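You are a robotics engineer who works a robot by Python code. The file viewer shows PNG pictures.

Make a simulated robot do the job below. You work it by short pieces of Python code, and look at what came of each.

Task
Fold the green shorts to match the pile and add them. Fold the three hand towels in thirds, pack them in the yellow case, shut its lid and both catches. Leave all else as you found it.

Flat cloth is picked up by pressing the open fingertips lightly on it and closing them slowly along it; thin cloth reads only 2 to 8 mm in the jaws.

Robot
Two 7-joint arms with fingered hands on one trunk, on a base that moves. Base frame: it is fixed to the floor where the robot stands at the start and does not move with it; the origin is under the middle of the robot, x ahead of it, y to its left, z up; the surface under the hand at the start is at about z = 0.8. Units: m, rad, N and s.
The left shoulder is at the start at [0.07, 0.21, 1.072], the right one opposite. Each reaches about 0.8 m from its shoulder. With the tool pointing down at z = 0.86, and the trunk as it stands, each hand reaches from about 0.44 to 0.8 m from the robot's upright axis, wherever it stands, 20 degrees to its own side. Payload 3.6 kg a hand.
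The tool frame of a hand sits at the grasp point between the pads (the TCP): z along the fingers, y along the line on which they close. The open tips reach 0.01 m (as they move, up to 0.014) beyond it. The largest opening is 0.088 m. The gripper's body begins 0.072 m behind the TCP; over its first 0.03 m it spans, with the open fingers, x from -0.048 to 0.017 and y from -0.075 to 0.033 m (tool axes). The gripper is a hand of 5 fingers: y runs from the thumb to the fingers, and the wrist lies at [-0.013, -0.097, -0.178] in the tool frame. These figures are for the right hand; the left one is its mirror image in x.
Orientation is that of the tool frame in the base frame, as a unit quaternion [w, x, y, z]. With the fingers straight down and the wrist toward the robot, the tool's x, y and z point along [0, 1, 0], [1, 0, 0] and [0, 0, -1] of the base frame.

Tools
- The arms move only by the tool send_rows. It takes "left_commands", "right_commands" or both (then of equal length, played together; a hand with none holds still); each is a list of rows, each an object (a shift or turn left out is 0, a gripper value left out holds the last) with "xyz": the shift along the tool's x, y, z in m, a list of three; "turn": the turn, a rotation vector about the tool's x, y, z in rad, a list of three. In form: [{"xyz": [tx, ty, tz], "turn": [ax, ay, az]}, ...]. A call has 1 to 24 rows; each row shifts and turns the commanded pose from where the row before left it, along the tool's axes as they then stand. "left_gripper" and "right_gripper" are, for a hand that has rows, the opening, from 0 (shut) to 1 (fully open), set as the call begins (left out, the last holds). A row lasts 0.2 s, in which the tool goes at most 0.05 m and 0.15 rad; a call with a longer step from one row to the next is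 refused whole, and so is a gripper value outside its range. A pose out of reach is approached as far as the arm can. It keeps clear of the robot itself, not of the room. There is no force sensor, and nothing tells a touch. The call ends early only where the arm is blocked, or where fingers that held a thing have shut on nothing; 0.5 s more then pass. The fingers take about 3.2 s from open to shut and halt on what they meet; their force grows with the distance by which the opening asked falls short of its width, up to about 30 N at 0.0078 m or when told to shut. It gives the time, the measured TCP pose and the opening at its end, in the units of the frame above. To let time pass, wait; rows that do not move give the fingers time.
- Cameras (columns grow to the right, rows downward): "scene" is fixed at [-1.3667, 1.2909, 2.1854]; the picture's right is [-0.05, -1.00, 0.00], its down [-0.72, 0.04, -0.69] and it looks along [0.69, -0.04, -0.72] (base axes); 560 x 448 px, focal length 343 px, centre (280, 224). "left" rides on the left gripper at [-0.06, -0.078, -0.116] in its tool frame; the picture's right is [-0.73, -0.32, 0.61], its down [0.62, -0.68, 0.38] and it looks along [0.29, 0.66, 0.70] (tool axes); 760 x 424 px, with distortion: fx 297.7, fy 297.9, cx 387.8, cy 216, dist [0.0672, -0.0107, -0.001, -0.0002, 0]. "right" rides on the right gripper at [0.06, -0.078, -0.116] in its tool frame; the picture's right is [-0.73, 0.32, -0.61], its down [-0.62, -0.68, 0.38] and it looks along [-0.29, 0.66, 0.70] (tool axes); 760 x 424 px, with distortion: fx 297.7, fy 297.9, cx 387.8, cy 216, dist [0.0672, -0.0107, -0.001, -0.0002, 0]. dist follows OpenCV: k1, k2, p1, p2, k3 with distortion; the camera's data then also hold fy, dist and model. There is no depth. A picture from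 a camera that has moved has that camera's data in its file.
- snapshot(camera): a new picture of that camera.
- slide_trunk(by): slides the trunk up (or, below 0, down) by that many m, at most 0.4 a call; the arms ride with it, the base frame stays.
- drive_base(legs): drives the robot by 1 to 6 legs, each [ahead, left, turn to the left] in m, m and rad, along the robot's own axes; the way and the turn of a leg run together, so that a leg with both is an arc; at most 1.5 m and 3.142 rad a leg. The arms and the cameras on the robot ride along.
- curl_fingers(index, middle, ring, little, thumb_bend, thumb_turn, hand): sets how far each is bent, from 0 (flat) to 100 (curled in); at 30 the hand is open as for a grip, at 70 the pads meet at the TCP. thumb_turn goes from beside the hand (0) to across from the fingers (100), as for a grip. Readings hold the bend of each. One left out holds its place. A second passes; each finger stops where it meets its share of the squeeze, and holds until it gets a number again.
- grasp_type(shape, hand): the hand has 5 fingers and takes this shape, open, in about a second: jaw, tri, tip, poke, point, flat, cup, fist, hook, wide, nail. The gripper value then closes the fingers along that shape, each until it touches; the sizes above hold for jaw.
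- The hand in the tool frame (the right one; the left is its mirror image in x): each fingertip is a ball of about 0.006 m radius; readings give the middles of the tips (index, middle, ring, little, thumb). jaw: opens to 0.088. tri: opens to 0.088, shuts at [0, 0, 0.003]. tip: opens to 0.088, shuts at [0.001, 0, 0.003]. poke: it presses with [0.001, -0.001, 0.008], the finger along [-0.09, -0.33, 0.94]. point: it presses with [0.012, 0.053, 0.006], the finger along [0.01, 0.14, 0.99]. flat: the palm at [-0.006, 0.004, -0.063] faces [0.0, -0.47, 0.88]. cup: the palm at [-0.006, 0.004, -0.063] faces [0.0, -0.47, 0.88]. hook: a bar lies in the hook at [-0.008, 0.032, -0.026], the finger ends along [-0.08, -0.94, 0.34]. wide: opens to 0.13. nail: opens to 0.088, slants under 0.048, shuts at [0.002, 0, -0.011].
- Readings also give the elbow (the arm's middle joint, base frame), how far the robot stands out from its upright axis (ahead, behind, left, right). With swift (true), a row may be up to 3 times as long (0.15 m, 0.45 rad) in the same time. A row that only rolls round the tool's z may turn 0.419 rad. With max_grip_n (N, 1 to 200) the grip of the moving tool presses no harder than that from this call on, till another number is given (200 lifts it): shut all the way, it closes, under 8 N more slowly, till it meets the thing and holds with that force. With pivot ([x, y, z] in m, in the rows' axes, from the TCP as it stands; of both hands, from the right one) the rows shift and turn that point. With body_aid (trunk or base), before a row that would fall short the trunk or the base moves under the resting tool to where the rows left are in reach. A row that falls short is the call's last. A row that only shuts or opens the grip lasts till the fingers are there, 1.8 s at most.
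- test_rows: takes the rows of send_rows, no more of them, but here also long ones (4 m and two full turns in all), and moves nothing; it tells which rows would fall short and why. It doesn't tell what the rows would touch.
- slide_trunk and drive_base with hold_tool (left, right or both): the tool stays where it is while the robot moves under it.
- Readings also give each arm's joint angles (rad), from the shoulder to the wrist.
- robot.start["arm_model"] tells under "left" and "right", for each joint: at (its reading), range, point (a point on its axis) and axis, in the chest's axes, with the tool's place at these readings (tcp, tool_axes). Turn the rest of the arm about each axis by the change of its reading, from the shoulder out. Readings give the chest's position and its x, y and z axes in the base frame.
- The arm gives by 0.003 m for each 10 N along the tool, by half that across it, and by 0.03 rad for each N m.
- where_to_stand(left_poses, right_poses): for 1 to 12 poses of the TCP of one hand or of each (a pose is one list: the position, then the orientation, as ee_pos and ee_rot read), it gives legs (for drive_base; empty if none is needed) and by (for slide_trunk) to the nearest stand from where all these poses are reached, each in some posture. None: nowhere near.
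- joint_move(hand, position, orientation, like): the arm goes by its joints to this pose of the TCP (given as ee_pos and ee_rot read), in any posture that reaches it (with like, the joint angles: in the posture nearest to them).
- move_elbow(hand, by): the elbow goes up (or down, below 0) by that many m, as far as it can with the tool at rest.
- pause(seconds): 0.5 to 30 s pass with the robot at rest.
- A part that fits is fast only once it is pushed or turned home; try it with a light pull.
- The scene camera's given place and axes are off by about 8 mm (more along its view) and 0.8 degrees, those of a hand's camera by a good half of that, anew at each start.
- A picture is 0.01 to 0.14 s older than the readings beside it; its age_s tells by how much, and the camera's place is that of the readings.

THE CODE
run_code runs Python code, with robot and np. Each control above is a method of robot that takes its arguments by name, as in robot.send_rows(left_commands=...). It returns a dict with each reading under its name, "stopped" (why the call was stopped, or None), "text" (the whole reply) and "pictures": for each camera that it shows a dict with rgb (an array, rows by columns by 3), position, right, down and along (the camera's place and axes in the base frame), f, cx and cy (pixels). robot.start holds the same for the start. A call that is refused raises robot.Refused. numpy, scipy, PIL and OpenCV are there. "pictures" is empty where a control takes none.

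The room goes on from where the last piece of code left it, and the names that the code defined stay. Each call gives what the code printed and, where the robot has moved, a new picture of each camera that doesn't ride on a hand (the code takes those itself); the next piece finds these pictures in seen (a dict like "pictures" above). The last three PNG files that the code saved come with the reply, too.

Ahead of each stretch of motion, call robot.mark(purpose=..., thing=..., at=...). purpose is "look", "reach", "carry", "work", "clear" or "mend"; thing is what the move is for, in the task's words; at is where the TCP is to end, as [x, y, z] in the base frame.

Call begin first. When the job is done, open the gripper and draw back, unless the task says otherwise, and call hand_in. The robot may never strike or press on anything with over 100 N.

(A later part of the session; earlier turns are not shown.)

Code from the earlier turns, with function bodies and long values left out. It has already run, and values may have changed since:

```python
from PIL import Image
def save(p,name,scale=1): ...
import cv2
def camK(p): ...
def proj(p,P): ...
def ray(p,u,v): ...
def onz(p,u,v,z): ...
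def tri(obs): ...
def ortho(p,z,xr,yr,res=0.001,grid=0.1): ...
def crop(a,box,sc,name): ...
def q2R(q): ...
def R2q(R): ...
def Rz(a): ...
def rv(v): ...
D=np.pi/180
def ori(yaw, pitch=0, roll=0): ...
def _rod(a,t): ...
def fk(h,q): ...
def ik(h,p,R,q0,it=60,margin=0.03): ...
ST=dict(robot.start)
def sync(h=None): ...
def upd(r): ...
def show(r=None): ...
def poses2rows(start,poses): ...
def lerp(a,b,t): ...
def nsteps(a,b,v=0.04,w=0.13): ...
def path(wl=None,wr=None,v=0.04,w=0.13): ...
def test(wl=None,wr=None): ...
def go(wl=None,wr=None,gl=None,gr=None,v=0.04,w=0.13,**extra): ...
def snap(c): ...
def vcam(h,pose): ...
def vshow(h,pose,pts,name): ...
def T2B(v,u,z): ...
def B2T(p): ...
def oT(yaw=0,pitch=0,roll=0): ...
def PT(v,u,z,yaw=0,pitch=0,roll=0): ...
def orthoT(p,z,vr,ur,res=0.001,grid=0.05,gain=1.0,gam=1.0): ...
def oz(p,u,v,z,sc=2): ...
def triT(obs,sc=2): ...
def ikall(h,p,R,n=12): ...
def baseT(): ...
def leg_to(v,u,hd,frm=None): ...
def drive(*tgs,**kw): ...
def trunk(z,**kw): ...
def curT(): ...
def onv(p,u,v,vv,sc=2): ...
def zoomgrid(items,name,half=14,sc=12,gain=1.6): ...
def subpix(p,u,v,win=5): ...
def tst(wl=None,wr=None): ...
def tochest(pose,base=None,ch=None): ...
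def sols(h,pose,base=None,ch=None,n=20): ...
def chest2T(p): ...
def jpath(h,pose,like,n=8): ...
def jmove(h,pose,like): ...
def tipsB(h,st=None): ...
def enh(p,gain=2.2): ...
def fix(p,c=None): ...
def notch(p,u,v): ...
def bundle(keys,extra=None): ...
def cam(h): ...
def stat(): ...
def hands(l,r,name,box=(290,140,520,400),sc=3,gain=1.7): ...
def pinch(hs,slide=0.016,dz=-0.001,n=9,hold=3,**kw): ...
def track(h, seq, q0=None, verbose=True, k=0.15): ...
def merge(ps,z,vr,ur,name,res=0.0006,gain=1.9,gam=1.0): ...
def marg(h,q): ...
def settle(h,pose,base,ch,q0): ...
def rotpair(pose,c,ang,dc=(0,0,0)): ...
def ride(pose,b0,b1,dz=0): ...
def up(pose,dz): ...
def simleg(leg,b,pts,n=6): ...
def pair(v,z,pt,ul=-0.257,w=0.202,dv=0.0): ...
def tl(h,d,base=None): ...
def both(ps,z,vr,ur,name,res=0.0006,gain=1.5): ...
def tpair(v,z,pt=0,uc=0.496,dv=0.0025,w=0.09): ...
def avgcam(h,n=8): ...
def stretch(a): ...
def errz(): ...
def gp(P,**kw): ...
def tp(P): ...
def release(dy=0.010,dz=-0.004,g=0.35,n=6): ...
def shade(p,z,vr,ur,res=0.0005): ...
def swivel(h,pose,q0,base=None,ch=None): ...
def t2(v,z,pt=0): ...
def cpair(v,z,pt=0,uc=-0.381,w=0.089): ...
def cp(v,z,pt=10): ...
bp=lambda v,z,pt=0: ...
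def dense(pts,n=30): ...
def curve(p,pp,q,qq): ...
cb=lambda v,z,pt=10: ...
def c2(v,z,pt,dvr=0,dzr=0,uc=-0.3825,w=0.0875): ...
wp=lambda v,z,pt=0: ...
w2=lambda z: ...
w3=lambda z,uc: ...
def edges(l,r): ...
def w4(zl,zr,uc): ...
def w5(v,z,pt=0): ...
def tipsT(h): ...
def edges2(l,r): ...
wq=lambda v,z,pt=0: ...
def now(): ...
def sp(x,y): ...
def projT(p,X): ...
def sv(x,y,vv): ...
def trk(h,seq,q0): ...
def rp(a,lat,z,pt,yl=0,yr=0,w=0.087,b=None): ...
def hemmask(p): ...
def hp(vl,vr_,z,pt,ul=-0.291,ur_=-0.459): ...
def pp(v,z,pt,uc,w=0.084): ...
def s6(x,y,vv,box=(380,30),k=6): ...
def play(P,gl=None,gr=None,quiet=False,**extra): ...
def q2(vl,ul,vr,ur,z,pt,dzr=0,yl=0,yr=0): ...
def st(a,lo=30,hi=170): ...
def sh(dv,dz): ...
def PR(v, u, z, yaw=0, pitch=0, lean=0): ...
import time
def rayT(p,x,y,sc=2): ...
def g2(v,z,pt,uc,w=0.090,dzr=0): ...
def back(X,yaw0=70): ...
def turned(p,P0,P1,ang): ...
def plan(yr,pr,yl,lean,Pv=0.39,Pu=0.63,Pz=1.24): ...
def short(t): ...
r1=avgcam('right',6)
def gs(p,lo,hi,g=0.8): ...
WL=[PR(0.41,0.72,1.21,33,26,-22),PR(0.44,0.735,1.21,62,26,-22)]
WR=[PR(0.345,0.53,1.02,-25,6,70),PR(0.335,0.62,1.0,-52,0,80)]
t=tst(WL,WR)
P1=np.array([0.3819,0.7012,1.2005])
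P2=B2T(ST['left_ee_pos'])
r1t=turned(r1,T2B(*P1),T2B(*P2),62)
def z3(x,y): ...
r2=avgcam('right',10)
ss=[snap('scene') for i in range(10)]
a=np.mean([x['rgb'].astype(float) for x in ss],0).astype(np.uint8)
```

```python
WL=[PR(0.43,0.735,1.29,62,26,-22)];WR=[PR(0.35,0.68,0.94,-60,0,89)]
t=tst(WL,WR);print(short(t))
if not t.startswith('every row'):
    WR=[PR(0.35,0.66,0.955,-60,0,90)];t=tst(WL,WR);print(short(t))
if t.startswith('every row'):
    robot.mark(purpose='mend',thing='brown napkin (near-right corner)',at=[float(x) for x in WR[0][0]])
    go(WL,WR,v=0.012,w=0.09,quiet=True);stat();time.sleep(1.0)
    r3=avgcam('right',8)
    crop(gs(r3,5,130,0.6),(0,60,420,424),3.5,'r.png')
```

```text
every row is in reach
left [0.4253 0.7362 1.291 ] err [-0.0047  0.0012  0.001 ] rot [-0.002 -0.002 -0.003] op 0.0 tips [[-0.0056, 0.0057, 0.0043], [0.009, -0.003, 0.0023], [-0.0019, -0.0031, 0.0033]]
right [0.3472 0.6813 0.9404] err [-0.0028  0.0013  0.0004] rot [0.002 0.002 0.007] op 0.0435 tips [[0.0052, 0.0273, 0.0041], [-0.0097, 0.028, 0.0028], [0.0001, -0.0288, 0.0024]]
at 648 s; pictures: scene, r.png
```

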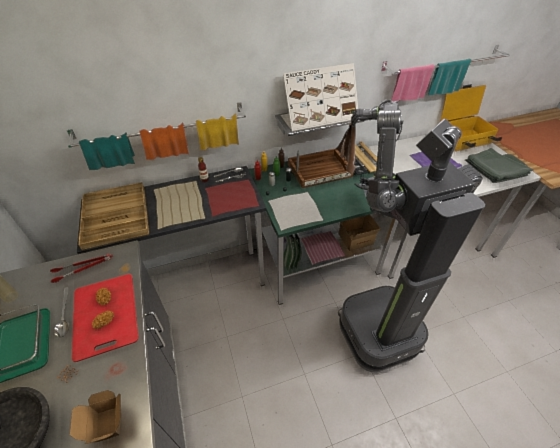

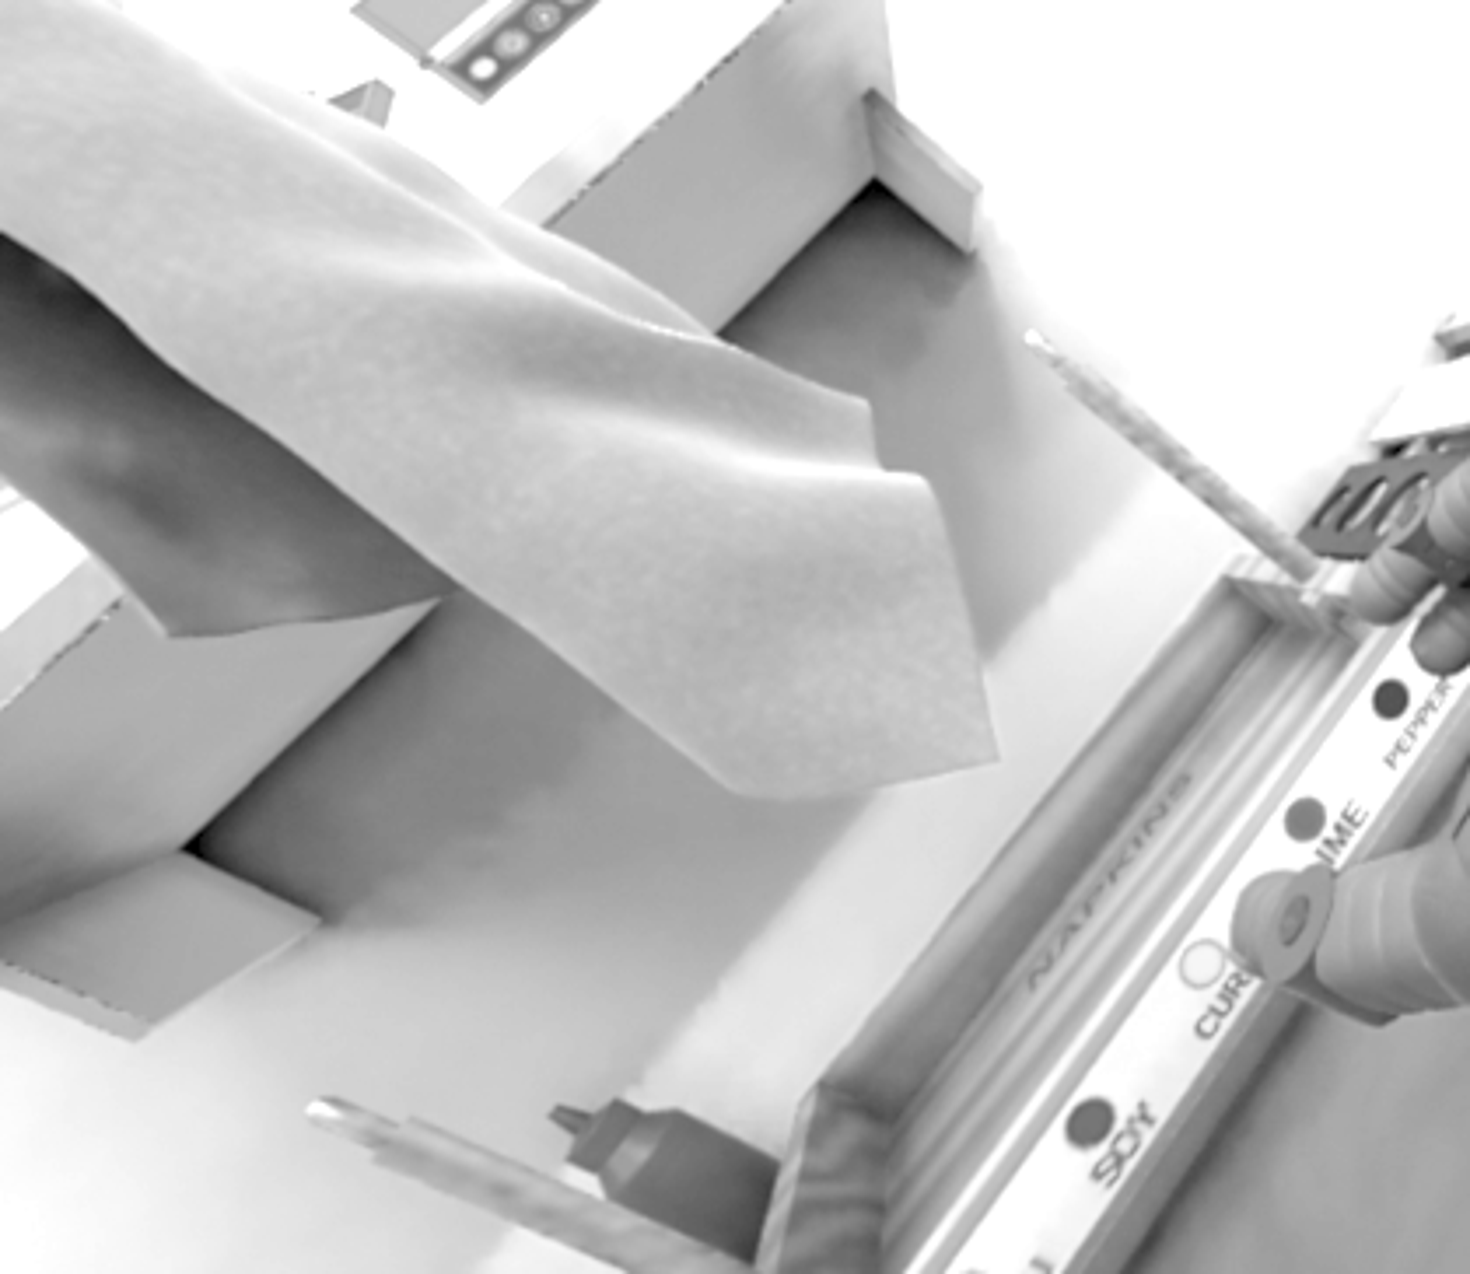

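```python
P3=B2T(ST['left_ee_pos'])
r2t=turned(r2,T2B(*P2),T2B(*P3),0)
def z35(x,y): return (x/3.5*2,(y/3.5+60)*2)
def z4(x,y): return (x/4*2,(y/4+130)*2)
for nm,a_,b_ in[('dark',z4(818,992),z35(165,635)),('Cfr',z4(1437,1140),z35(998,760)),('foldL',z4(1240,1152),z35(738,793)),('ridge',z4(1320,728),z35(868,402)),('ridge2',z4(1395,885),z35(930,482))]:
    X,e=triT([(r2t,*a_),(r3,*b_)]);print(nm,X,np.round(e,4),round(np.linalg.norm(X-P3),3),np.round(X-P3,3))
for nm,a_ in[('A corner',z3(728,547)),('roll far',z3(732,740)),('roll low',z3(610,865)),('tri',z3(528,1008)),('low',z3(458,1020))]:
    c,d=rayT(r1,*a_);print(nm,[(tuple(np.round(Rz(62*D)@(X-P1),3).tolist()),round(float(np.linalg.norm(X-P1)),3)) for X in[c+d*(uu-c[1])/d[1] for uu in(0.63,0.66,0.69,0.72)]])
l3b=avgcam('left',4);Image.fromarray(enh(l3b,1.5)).resize((1520,848),Image.BICUBIC).save('l.png')
ss=[snap('scene') for i in range(12)];a=np.mean([x['rgb'].astype(float) for x in ss],0);crop((np.clip(a/130,0,1)**0.7*255).astype(np.uint8),(320,105,385,185),12,'s.png')
```

```text
dark [0.4179 0.7693 1.0728] [0.0005 0.0005] 0.221 [-0.007  0.033 -0.218]
Cfr [0.3805 0.7161 0.9745] [0.0001 0.0001] 0.32 [-0.045 -0.02  -0.316]
foldL [0.3897 0.7415 1.0002] [0.0001 0.0001] 0.293 [-0.036  0.005 -0.291]
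ridge [0.4297 0.6826 1.0289] [0.0007 0.0007] 0.268 [ 0.004 -0.054 -0.262]
ridge2 [0.3967 0.6884 1.0101] [0.0006 0.0006] 0.286 [-0.029 -0.048 -0.281]
A corner [((0.086, 0.01, -0.179), 0.198), ((0.071, 0.045, -0.194), 0.212), ((0.056, 0.081, -0.21), 0.232), ((0.04, 0.116, -0.225), 0.257)]
roll far [((0.069, -0.021, -0.226), 0.238), ((0.052, 0.01, -0.248), 0.254), ((0.034, 0.041, -0.27), 0.275), ((0.017, 0.072, -0.292), 0.301)]
roll low [((0.047, -0.063, -0.223), 0.237), ((0.027, -0.037, -0.245), 0.249), ((0.006, -0.012, -0.267), 0.267), ((-0.014, 0.014, -0.288), 0.289)]
tri [((0.032, -0.092, -0.233), 0.253), ((0.009, -0.07, -0.256), 0.266), ((-0.013, -0.049, -0.279), 0.284), ((-0.036, -0.027, -0.302), 0.305)]
low [((0.027, -0.1, -0.221), 0.244), ((0.004, -0.08, -0.242), 0.255), ((-0.019, -0.059, -0.264), 0.271), ((-0.042, -0.039, -0.285), 0.291)]
at 648 s; pictures: l.png, s.png
```

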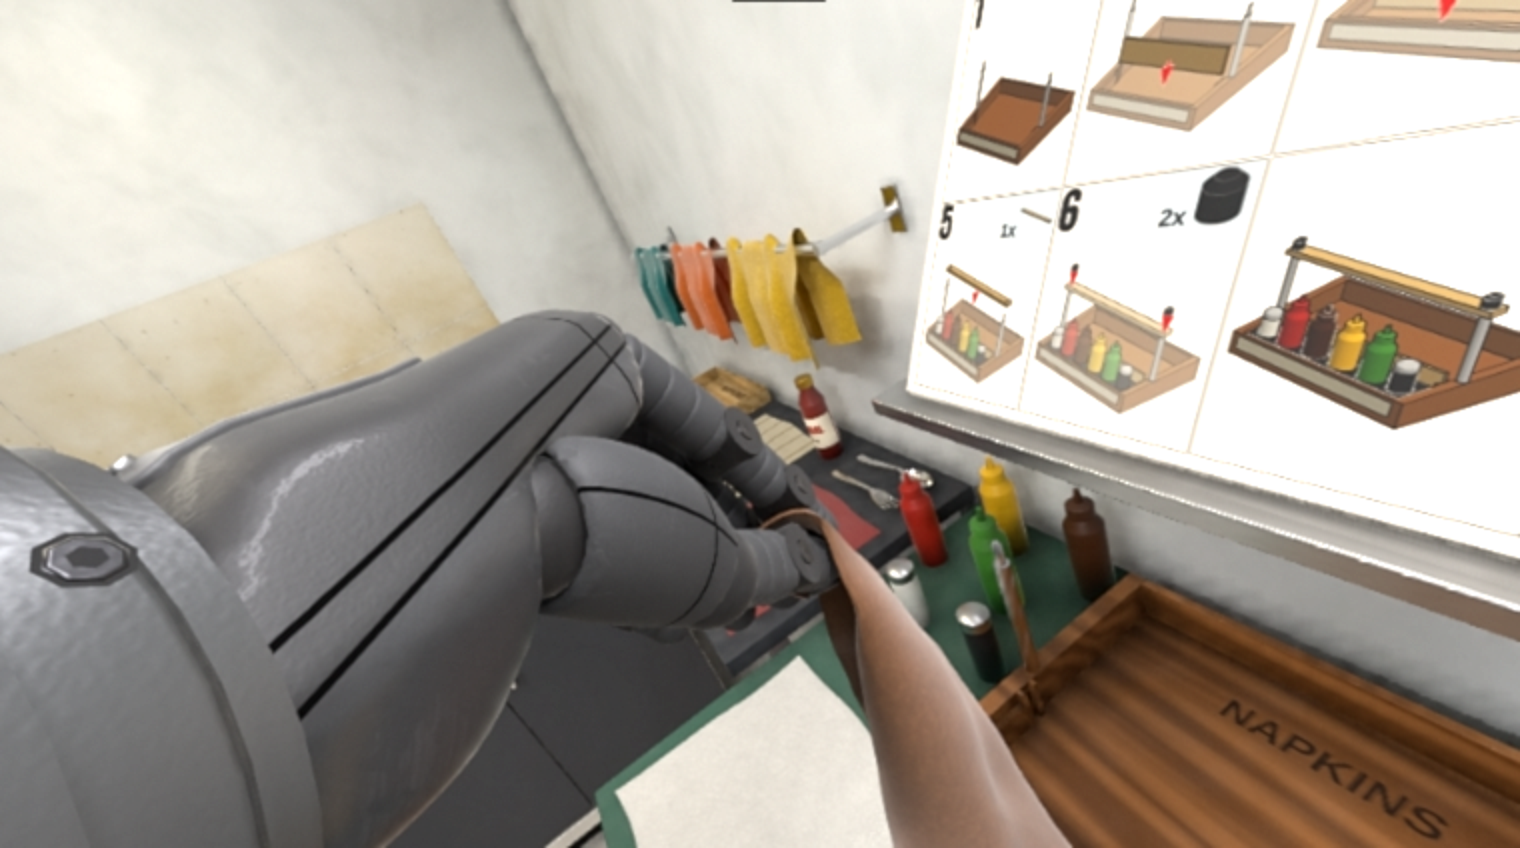

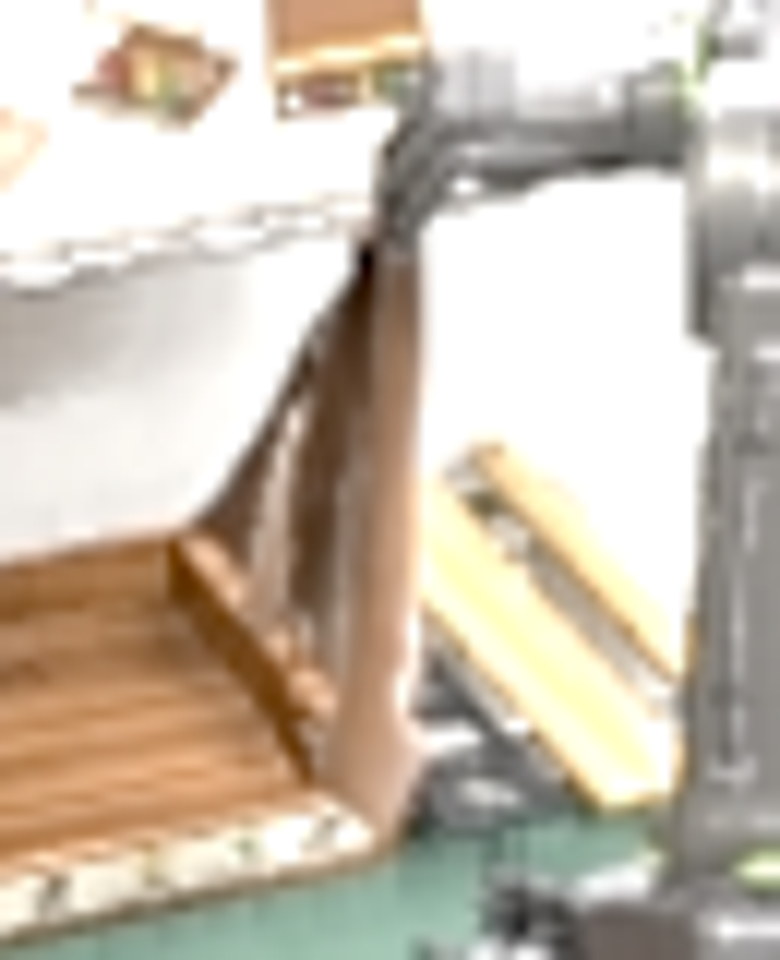

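```python
WR=[PR(0.33,0.62,0.96,-35,4,80),PR(0.34,0.62,1.01,0,8,62)]
for W in([PR(0.42,0.80,1.25,30,20,0),PR(0.40,0.86,1.20,0,12,35)],[PR(0.42,0.80,1.25,30,20,0),PR(0.40,0.86,1.20,0,20,30)],[PR(0.42,0.80,1.25,25,22,-5),PR(0.40,0.86,1.20,-20,18,35)],[PR(0.42,0.80,1.25,25,22,-5),PR(0.42,0.88,1.19,-35,15,40)],[PR(0.42,0.80,1.25,25,22,-5),PR(0.40,0.86,1.20,0,20,18)]):
    print(short(tst(W,WR))[:200])
```

```text
every row is in reach
every row is in reach
every row is in reach
every row is in reach
every row is in reach
at 648 s; pictures: scene
```

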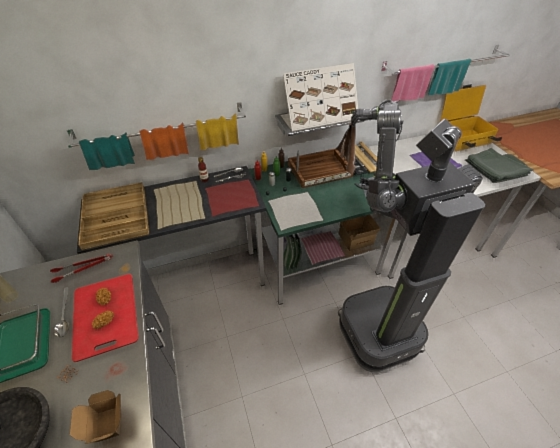

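```python
WL=[PR(0.42,0.79,1.26,30,18,3),PR(0.40,0.84,1.21,0,8,38)]
WR=[PR(0.33,0.62,0.96,-35,4,80),PR(0.35,0.63,1.01,-8,8,66)]
t=tst(WL,WR);print(short(t))
if t.startswith('every row'):
    robot.mark(purpose='mend',thing='brown napkin (let it untwist)',at=[float(x) for x in WL[-1][0]])
    go(WL,WR,v=0.02,w=0.10,quiet=True);stat();robot.pause(seconds=1.5)
    l1=avgcam('left',4);r1=avgcam('right',4)
    Image.fromarray(enh(l1,1.5)).resize((1520,848),Image.BICUBIC).save('l.png')
    Image.fromarray(enh(r1,1.7)).resize((1520,848),Image.BICUBIC).save('r.png')
```

```text
every row is in reach
left [0.3959 0.8409 1.2104] err [-0.0041  0.0009  0.0004] rot [-0.    -0.001 -0.001] op 0.0 tips [[-0.0056, 0.0057, 0.0043], [0.0087, -0.0022, 0.0032], [-0.0008, -0.0021, 0.0034]]
right [0.3472 0.6305 1.0103] err [-0.0028  0.0005  0.0003] rot [0.001 0.002 0.002] op 0.0435 tips [[0.0052, 0.0273, 0.0041], [-0.0097, 0.028, 0.0028], [0.0001, -0.0288, 0.0024]]
at 658 s; pictures: scene, l.png, r.png
```

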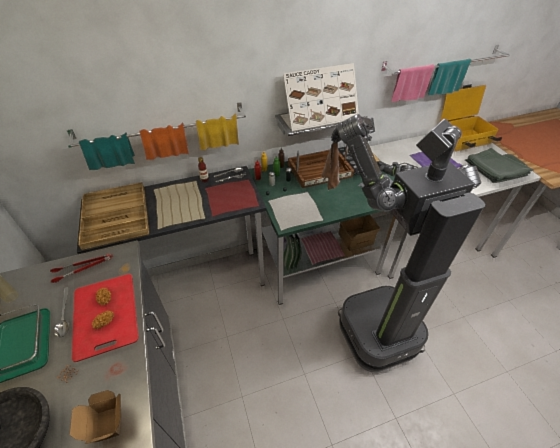

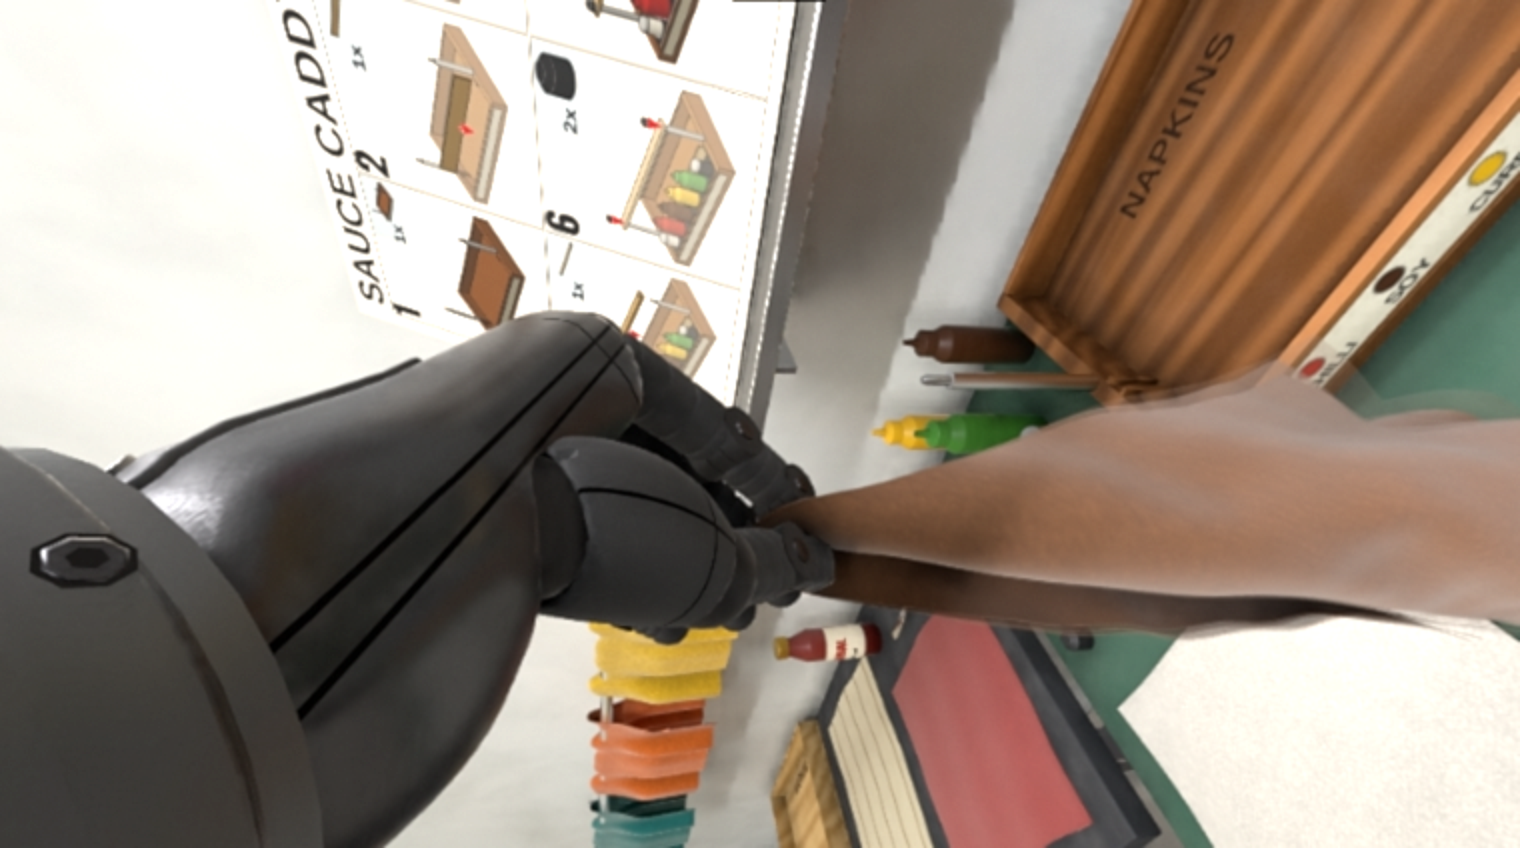

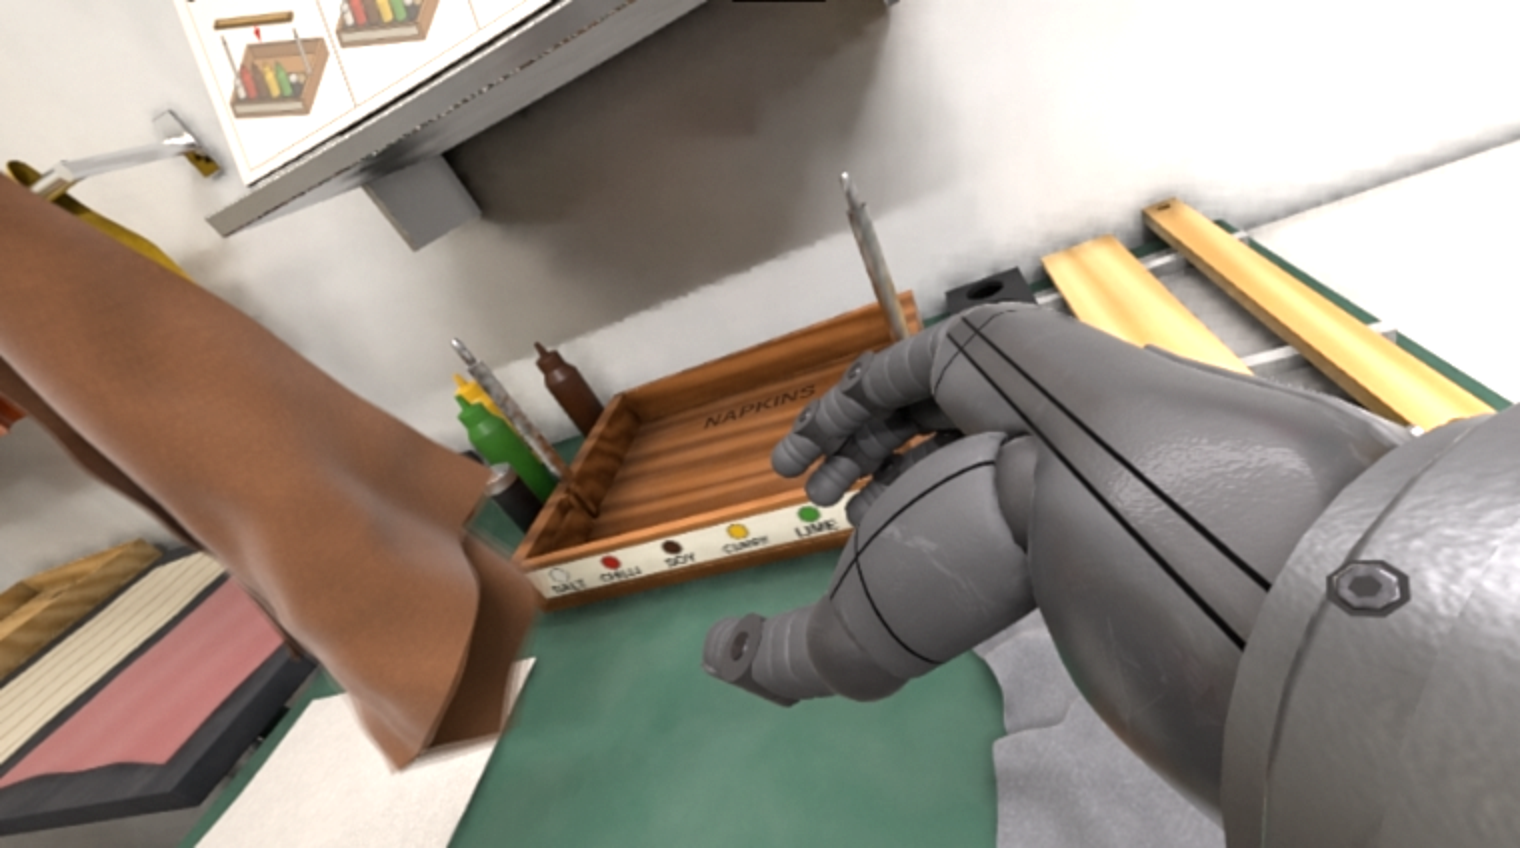

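```python
time.sleep(2.0)
l1=avgcam('left',10);r1=avgcam('right',8)
crop(gs(l1,8,120,0.6),(360,170,760,340),3.8,'l.png');crop(gs(l1,8,110,0.6),(365,225,485,315),10,'l2.png')
```

```text
at 660 s; pictures: l.png, l2.png
```

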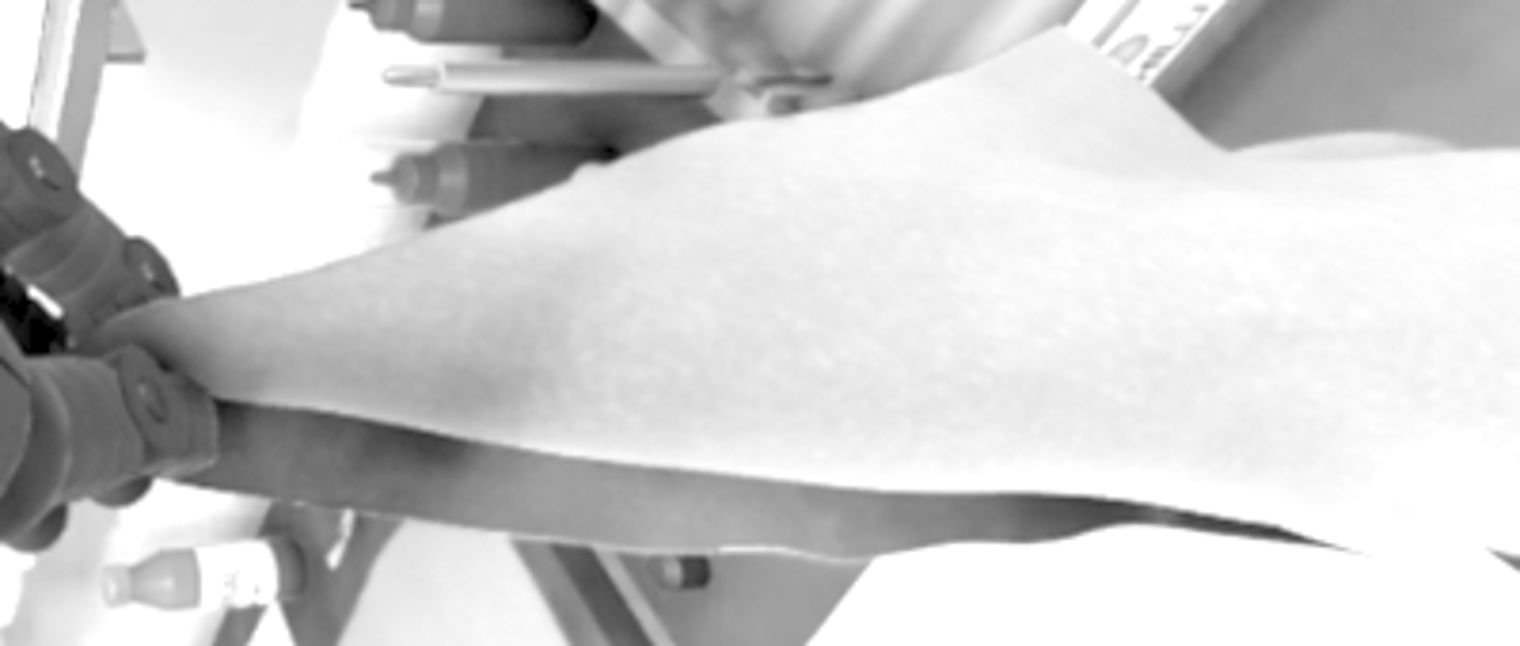

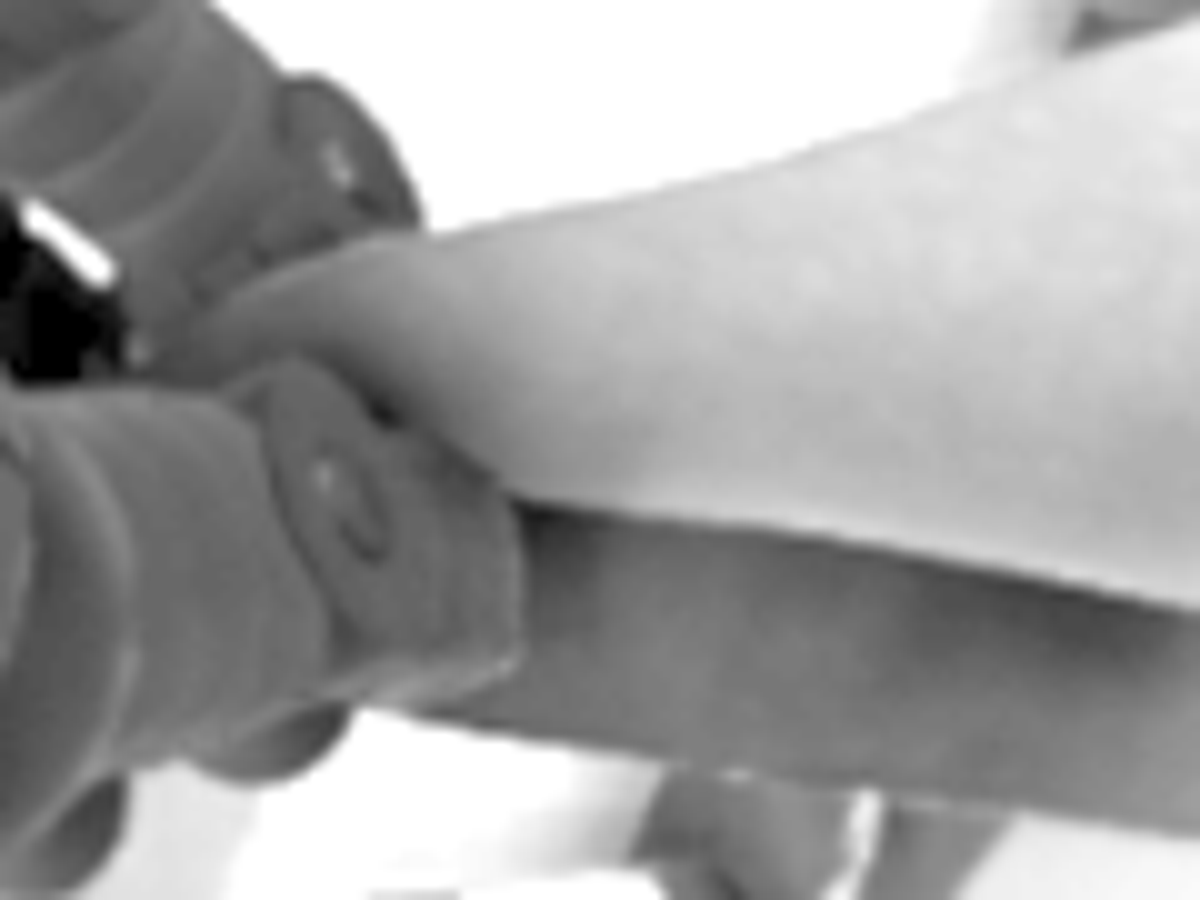

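```python
Pn=B2T(ST['left_ee_pos'])
Image.fromarray(enh(r1,1.7)).crop((0,60,380,424)).resize((1140,1092),Image.BICUBIC).save('r.png')
def zl(x,y): return ((x/3.8+360)*2,(y/3.8+170)*2)
a=r1['rgb'].astype(float);m=(a[...,0]-a[...,2]>25)&(a[...,0]>a[...,1]*1.3)
X,e=triT([(l1,*zl(1060,27)),(r1,491,468)]);print('corner',X,e,np.round(X-Pn,3),np.linalg.norm(X-Pn))
X2,e=triT([(l1,*zl(1228,152)),(r1,462,540)]);print('valley',X2,e,np.round(X2-Pn,3))
sil=np.array([(180,275),(250,320),(300,360),(350,398),(400,425),(450,450),(491,468)],float);sil=np.vstack([np.linspace(sil[i],sil[i+1],20) for i in range(len(sil)-1)])
for a_ in[zl(960,72),zl(860,103),zl(730,123)]:
    best=min(((np.max(triT([(l1,*a_),(r1,*b_)])[1]),tuple(b_)) for b_ in sil),key=lambda x:x[0]);Xx,e=triT([(l1,*a_),(r1,*best[1])]);print(np.round(best[1]),Xx,e,np.round(Xx-Pn,3))
```

```text
corner [0.462  0.814  0.9982] [0.0009, 0.0009] [ 0.066 -0.027 -0.212] 0.22387190495845477
valley [0.4303 0.8239 0.9825] [0.0003, 0.0003] [ 0.034 -0.017 -0.228]
[329. 382.] [0.4222 0.8014 1.075 ] [0.0, 0.0] [ 0.026 -0.039 -0.135]
[318. 374.] [0.431  0.8135 1.0776] [0.0, 0.0] [ 0.035 -0.027 -0.133]
[258. 326.] [0.4311 0.818  1.1013] [0.0, 0.0] [ 0.035 -0.023 -0.109]
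at 660 s; pictures: r.png
```

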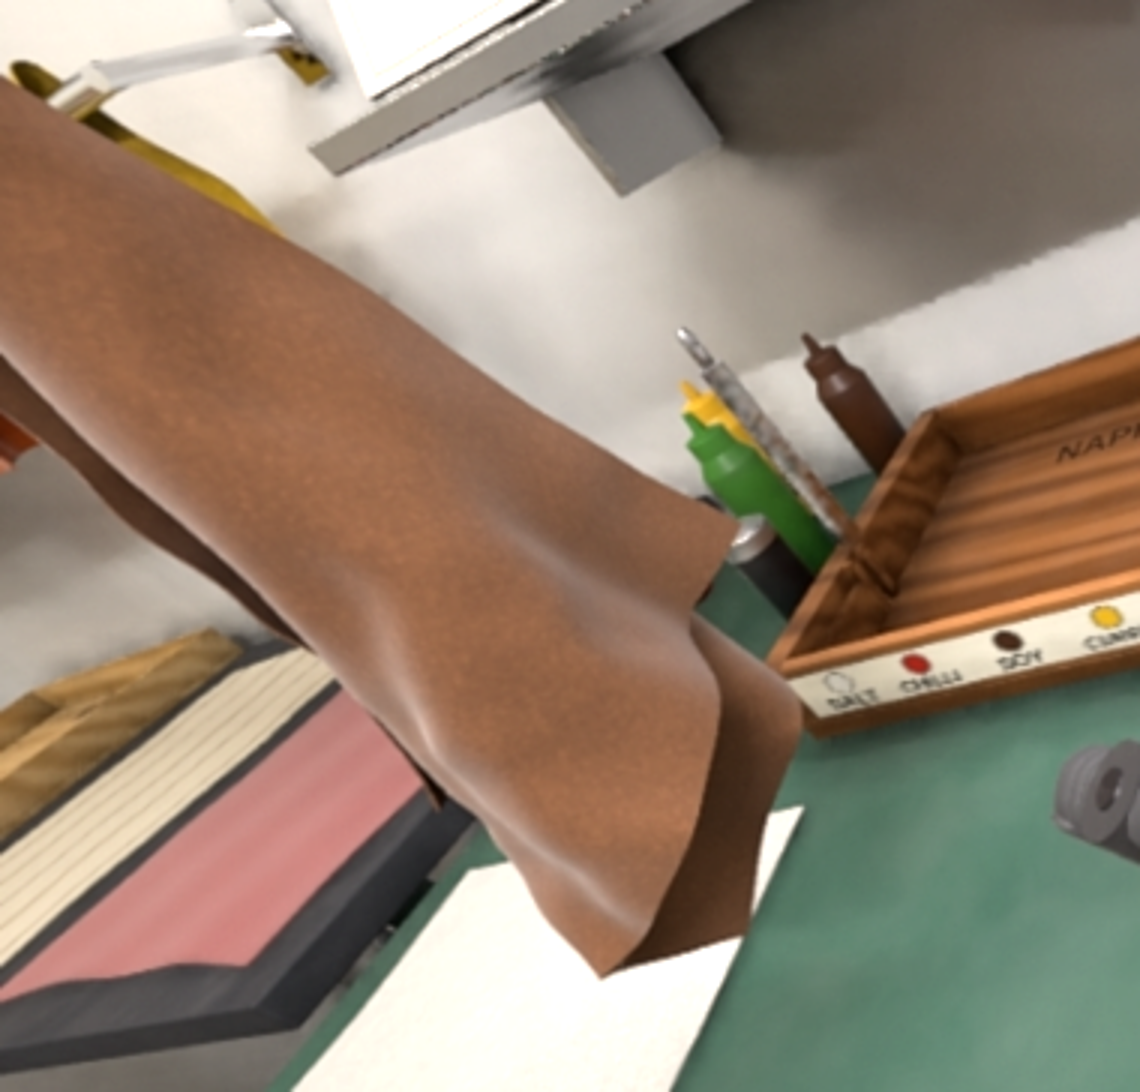

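```python
relc=X-Pn;edge=np.array([-0.031,0.002,0.087]);edge/=np.linalg.norm(edge)
for yl,Lp in[(-55,(0.40,0.82,1.21)),(-48,(0.40,0.83,1.21)),(-42,(0.40,0.84,1.21))]:
    Rr=Rz(yl*D);yr=90+(-17+yl);E=np.array(Lp)+Rr@(relc+edge*0.033)
    g=PR(*E,yr,3,72);g=(g[0]+g[1][:,2]*0.017,g[1]);pre=(g[0]-g[1][:,2]*0.06,g[1])
    WL=[PR(*Lp,yl,8,38)];t=tst(WL*2,[pre,g]);print(yl,yr,np.round(E,3),short(t)[:200])
    if t.startswith('every row'):break
if t.startswith('every row'):
    robot.mark(purpose='mend',thing='brown napkin (near-right corner)',at=[float(x) for x in g[0]])
    go(WL,[pre],gr=0.42,v=0.014,w=0.08,quiet=True);stat();robot.pause(seconds=2.0)
    r2=avgcam('right',4);P2=B2T(ST['left_ee_pos'])
    im=np.array(Image.fromarray(enh(r2,1.7)).resize((1520,848),Image.BICUBIC))
    for Y in(P2+Rr@relc,P2+Rr@(relc+edge*0.033)):
        qq=projT(r2,Y)*2;print(np.round(Y,3),np.round(qq));cv2.circle(im,(int(qq[0]),int(qq[1])),4,(0,0,255),-1)
    Image.fromarray(im).save('r.png')
```

```text
-55 18 [0.41  0.76  1.029] every row is in reach
left [0.3961 0.8217 1.2111] err [-0.0039  0.0017  0.0011] rot [0.002 0.006 0.002] op 0.0 tips [[-0.0056, 0.0057, 0.0043], [0.0087, -0.0022, 0.0032], [-0.0011, -0.0007, 0.0028]]
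right [0.4188 0.722  1.0423] err [-0.0018  0.0017  0.0002] rot [0.    0.004 0.001] op 0.0371 tips [[0.005, 0.0246, 0.0033], [-0.0098, 0.0248, 0.0032], [0.0001, -0.0252, 0.0029]]
[0.412 0.752 0.999] [773. 634.]
[0.406 0.762 1.03 ] [690. 584.]
at 666 s; pictures: scene, r.png
```

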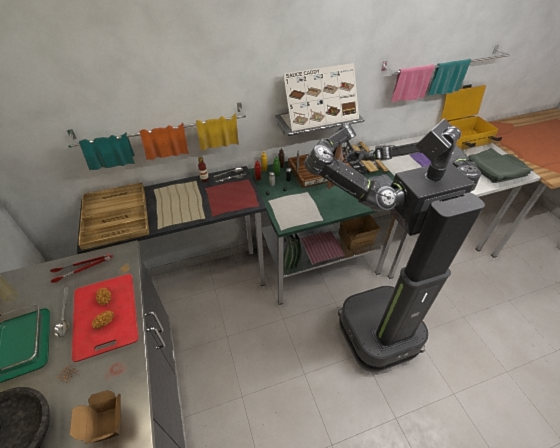

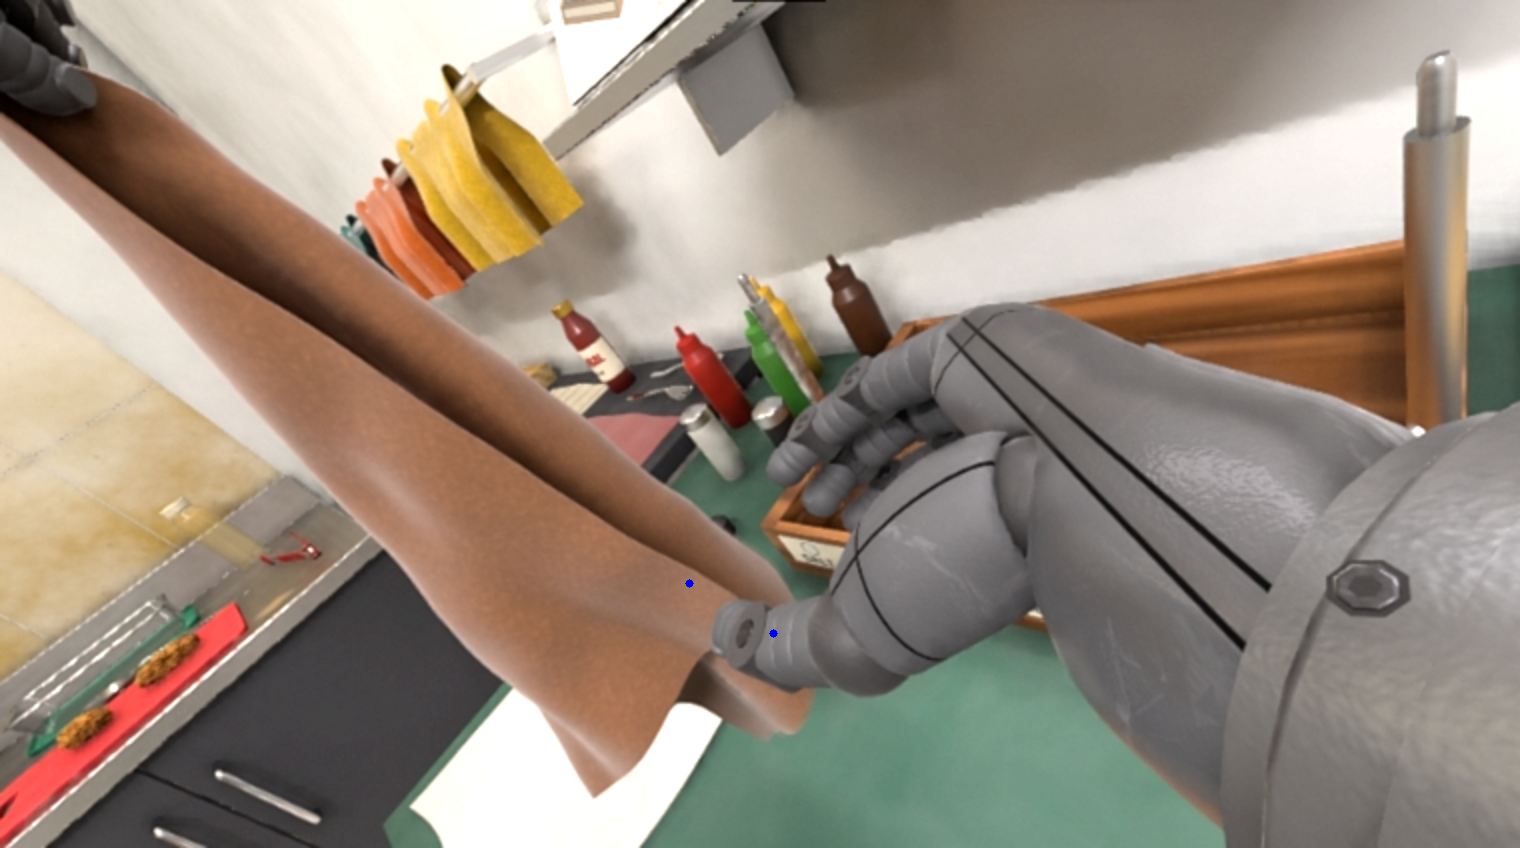

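```python
W=[tl('right',(0.0,0.003,0.035)),tl('right',(0.0,0.002,0.063))]
go(None,W,v=0.012,quiet=True)
r5=cam('right')
pinch(['right'],slide=0,dz=0,n=6,hold=3,max_grip_n=12);stat()
r6=cam('right')
hands(r5,r6,'h.png',box=(230,130,520,400),sc=2,gain=1.8)
```

```text
left [0.3963 0.8221 1.2109] err [-0.0037  0.0021  0.0009] rot [-0.002  0.004  0.001] op 0.0 tips [[-0.0056, 0.0057, 0.0043], [0.0087, -0.0022, 0.0032], [-0.0011, -0.0007, 0.0028]]
right [0.406  0.7797 1.0235] err [-0.0012  0.0008  0.0008] rot [0.    0.004 0.001] op 0.0 tips [[0.0019, 0.0023, 0.0025], [-0.0086, 0.0002, 0.0039], [-0.0011, -0.0075, 0.003]]
at 673 s; pictures: scene, h.png
```

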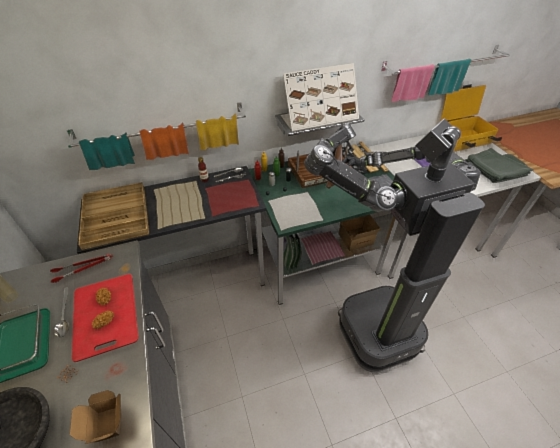

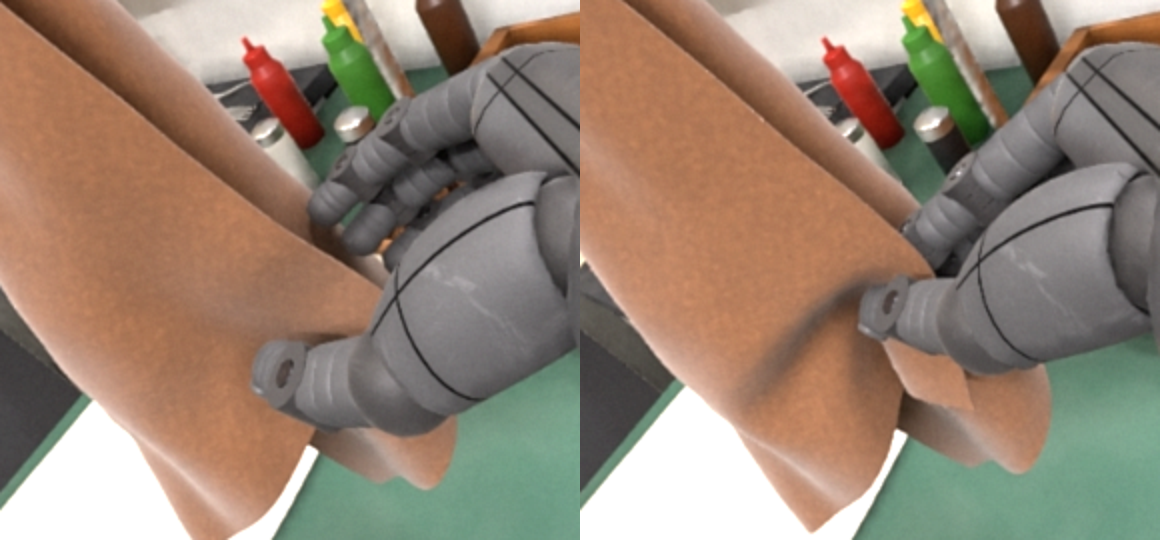

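```python
WL=[PR(0.405,0.845,1.19,-38,12,28),PR(0.42,0.868,1.15,-16,18,12),PR(0.44,0.88,1.11,0,24,0)]
WR=[PR(0.41,0.725,1.045,12,8,55),PR(0.425,0.695,1.075,5,16,26),PR(0.44,0.689,1.11,0,24,0)]
print([round(np.linalg.norm(a[0]-b[0]),3) for a,b in zip(WL,WR)])
def b2(v,z,pt): return PT(v,0.88,z,0,pt),PT(v,0.689,z,0,pt)
LAY=[b2(0.487,1.075,30),b2(0.487,1.052,30),b2(0.37,0.95,24),b2(0.285,0.875,14),b2(0.252,0.846,10)]
t=tst(WL+[p[0] for p in LAY],WR+[p[1] for p in LAY]);print(short(t))
t=tst(WL,WR)
if t.startswith('every row'):
    robot.mark(purpose='mend',thing='brown napkin (hang it square)',at=[float(x) for x in T2B(0.44,0.785,1.11)])
    go(WL,WR,v=0.022,w=0.11,quiet=True);stat();time.sleep(1.0)
    l=avgcam('left',2);r=avgcam('right',2)
    Image.fromarray(np.vstack([enh(l,1.6),enh(r,1.6)])).resize((1140,1272),Image.BICUBIC).save('h.png')
    ss=[snap('scene') for i in range(4)];a=np.mean([x['rgb'].astype(float) for x in ss],0).astype(np.uint8);crop(a,(260,110,440,250),6,'s.png')
    print(short(tp(LAY)))
```

```text
[np.float64(0.188), np.float64(0.189), np.float64(0.191)]
every row is in reach
left [0.4372 0.882  1.1105] err [-0.0028  0.002   0.0005] rot [-0.007 -0.001  0.001] op 0.0 tips [[-0.0056, 0.0057, 0.0043], [0.0093, -0.0033, 0.0029], [-0.0018, -0.0005, 0.0027]]
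right [0.4387 0.6897 1.1101] err [-0.0013  0.0007  0.0001] rot [ 0.007  0.005 -0.001] op 0.0 tips [[0.0019, 0.0023, 0.0025], [-0.0086, 0.0002, 0.0039], [-0.0011, -0.0075, 0.003]]
every row is in reach
at 677 s; pictures: scene, h.png, s.png
```

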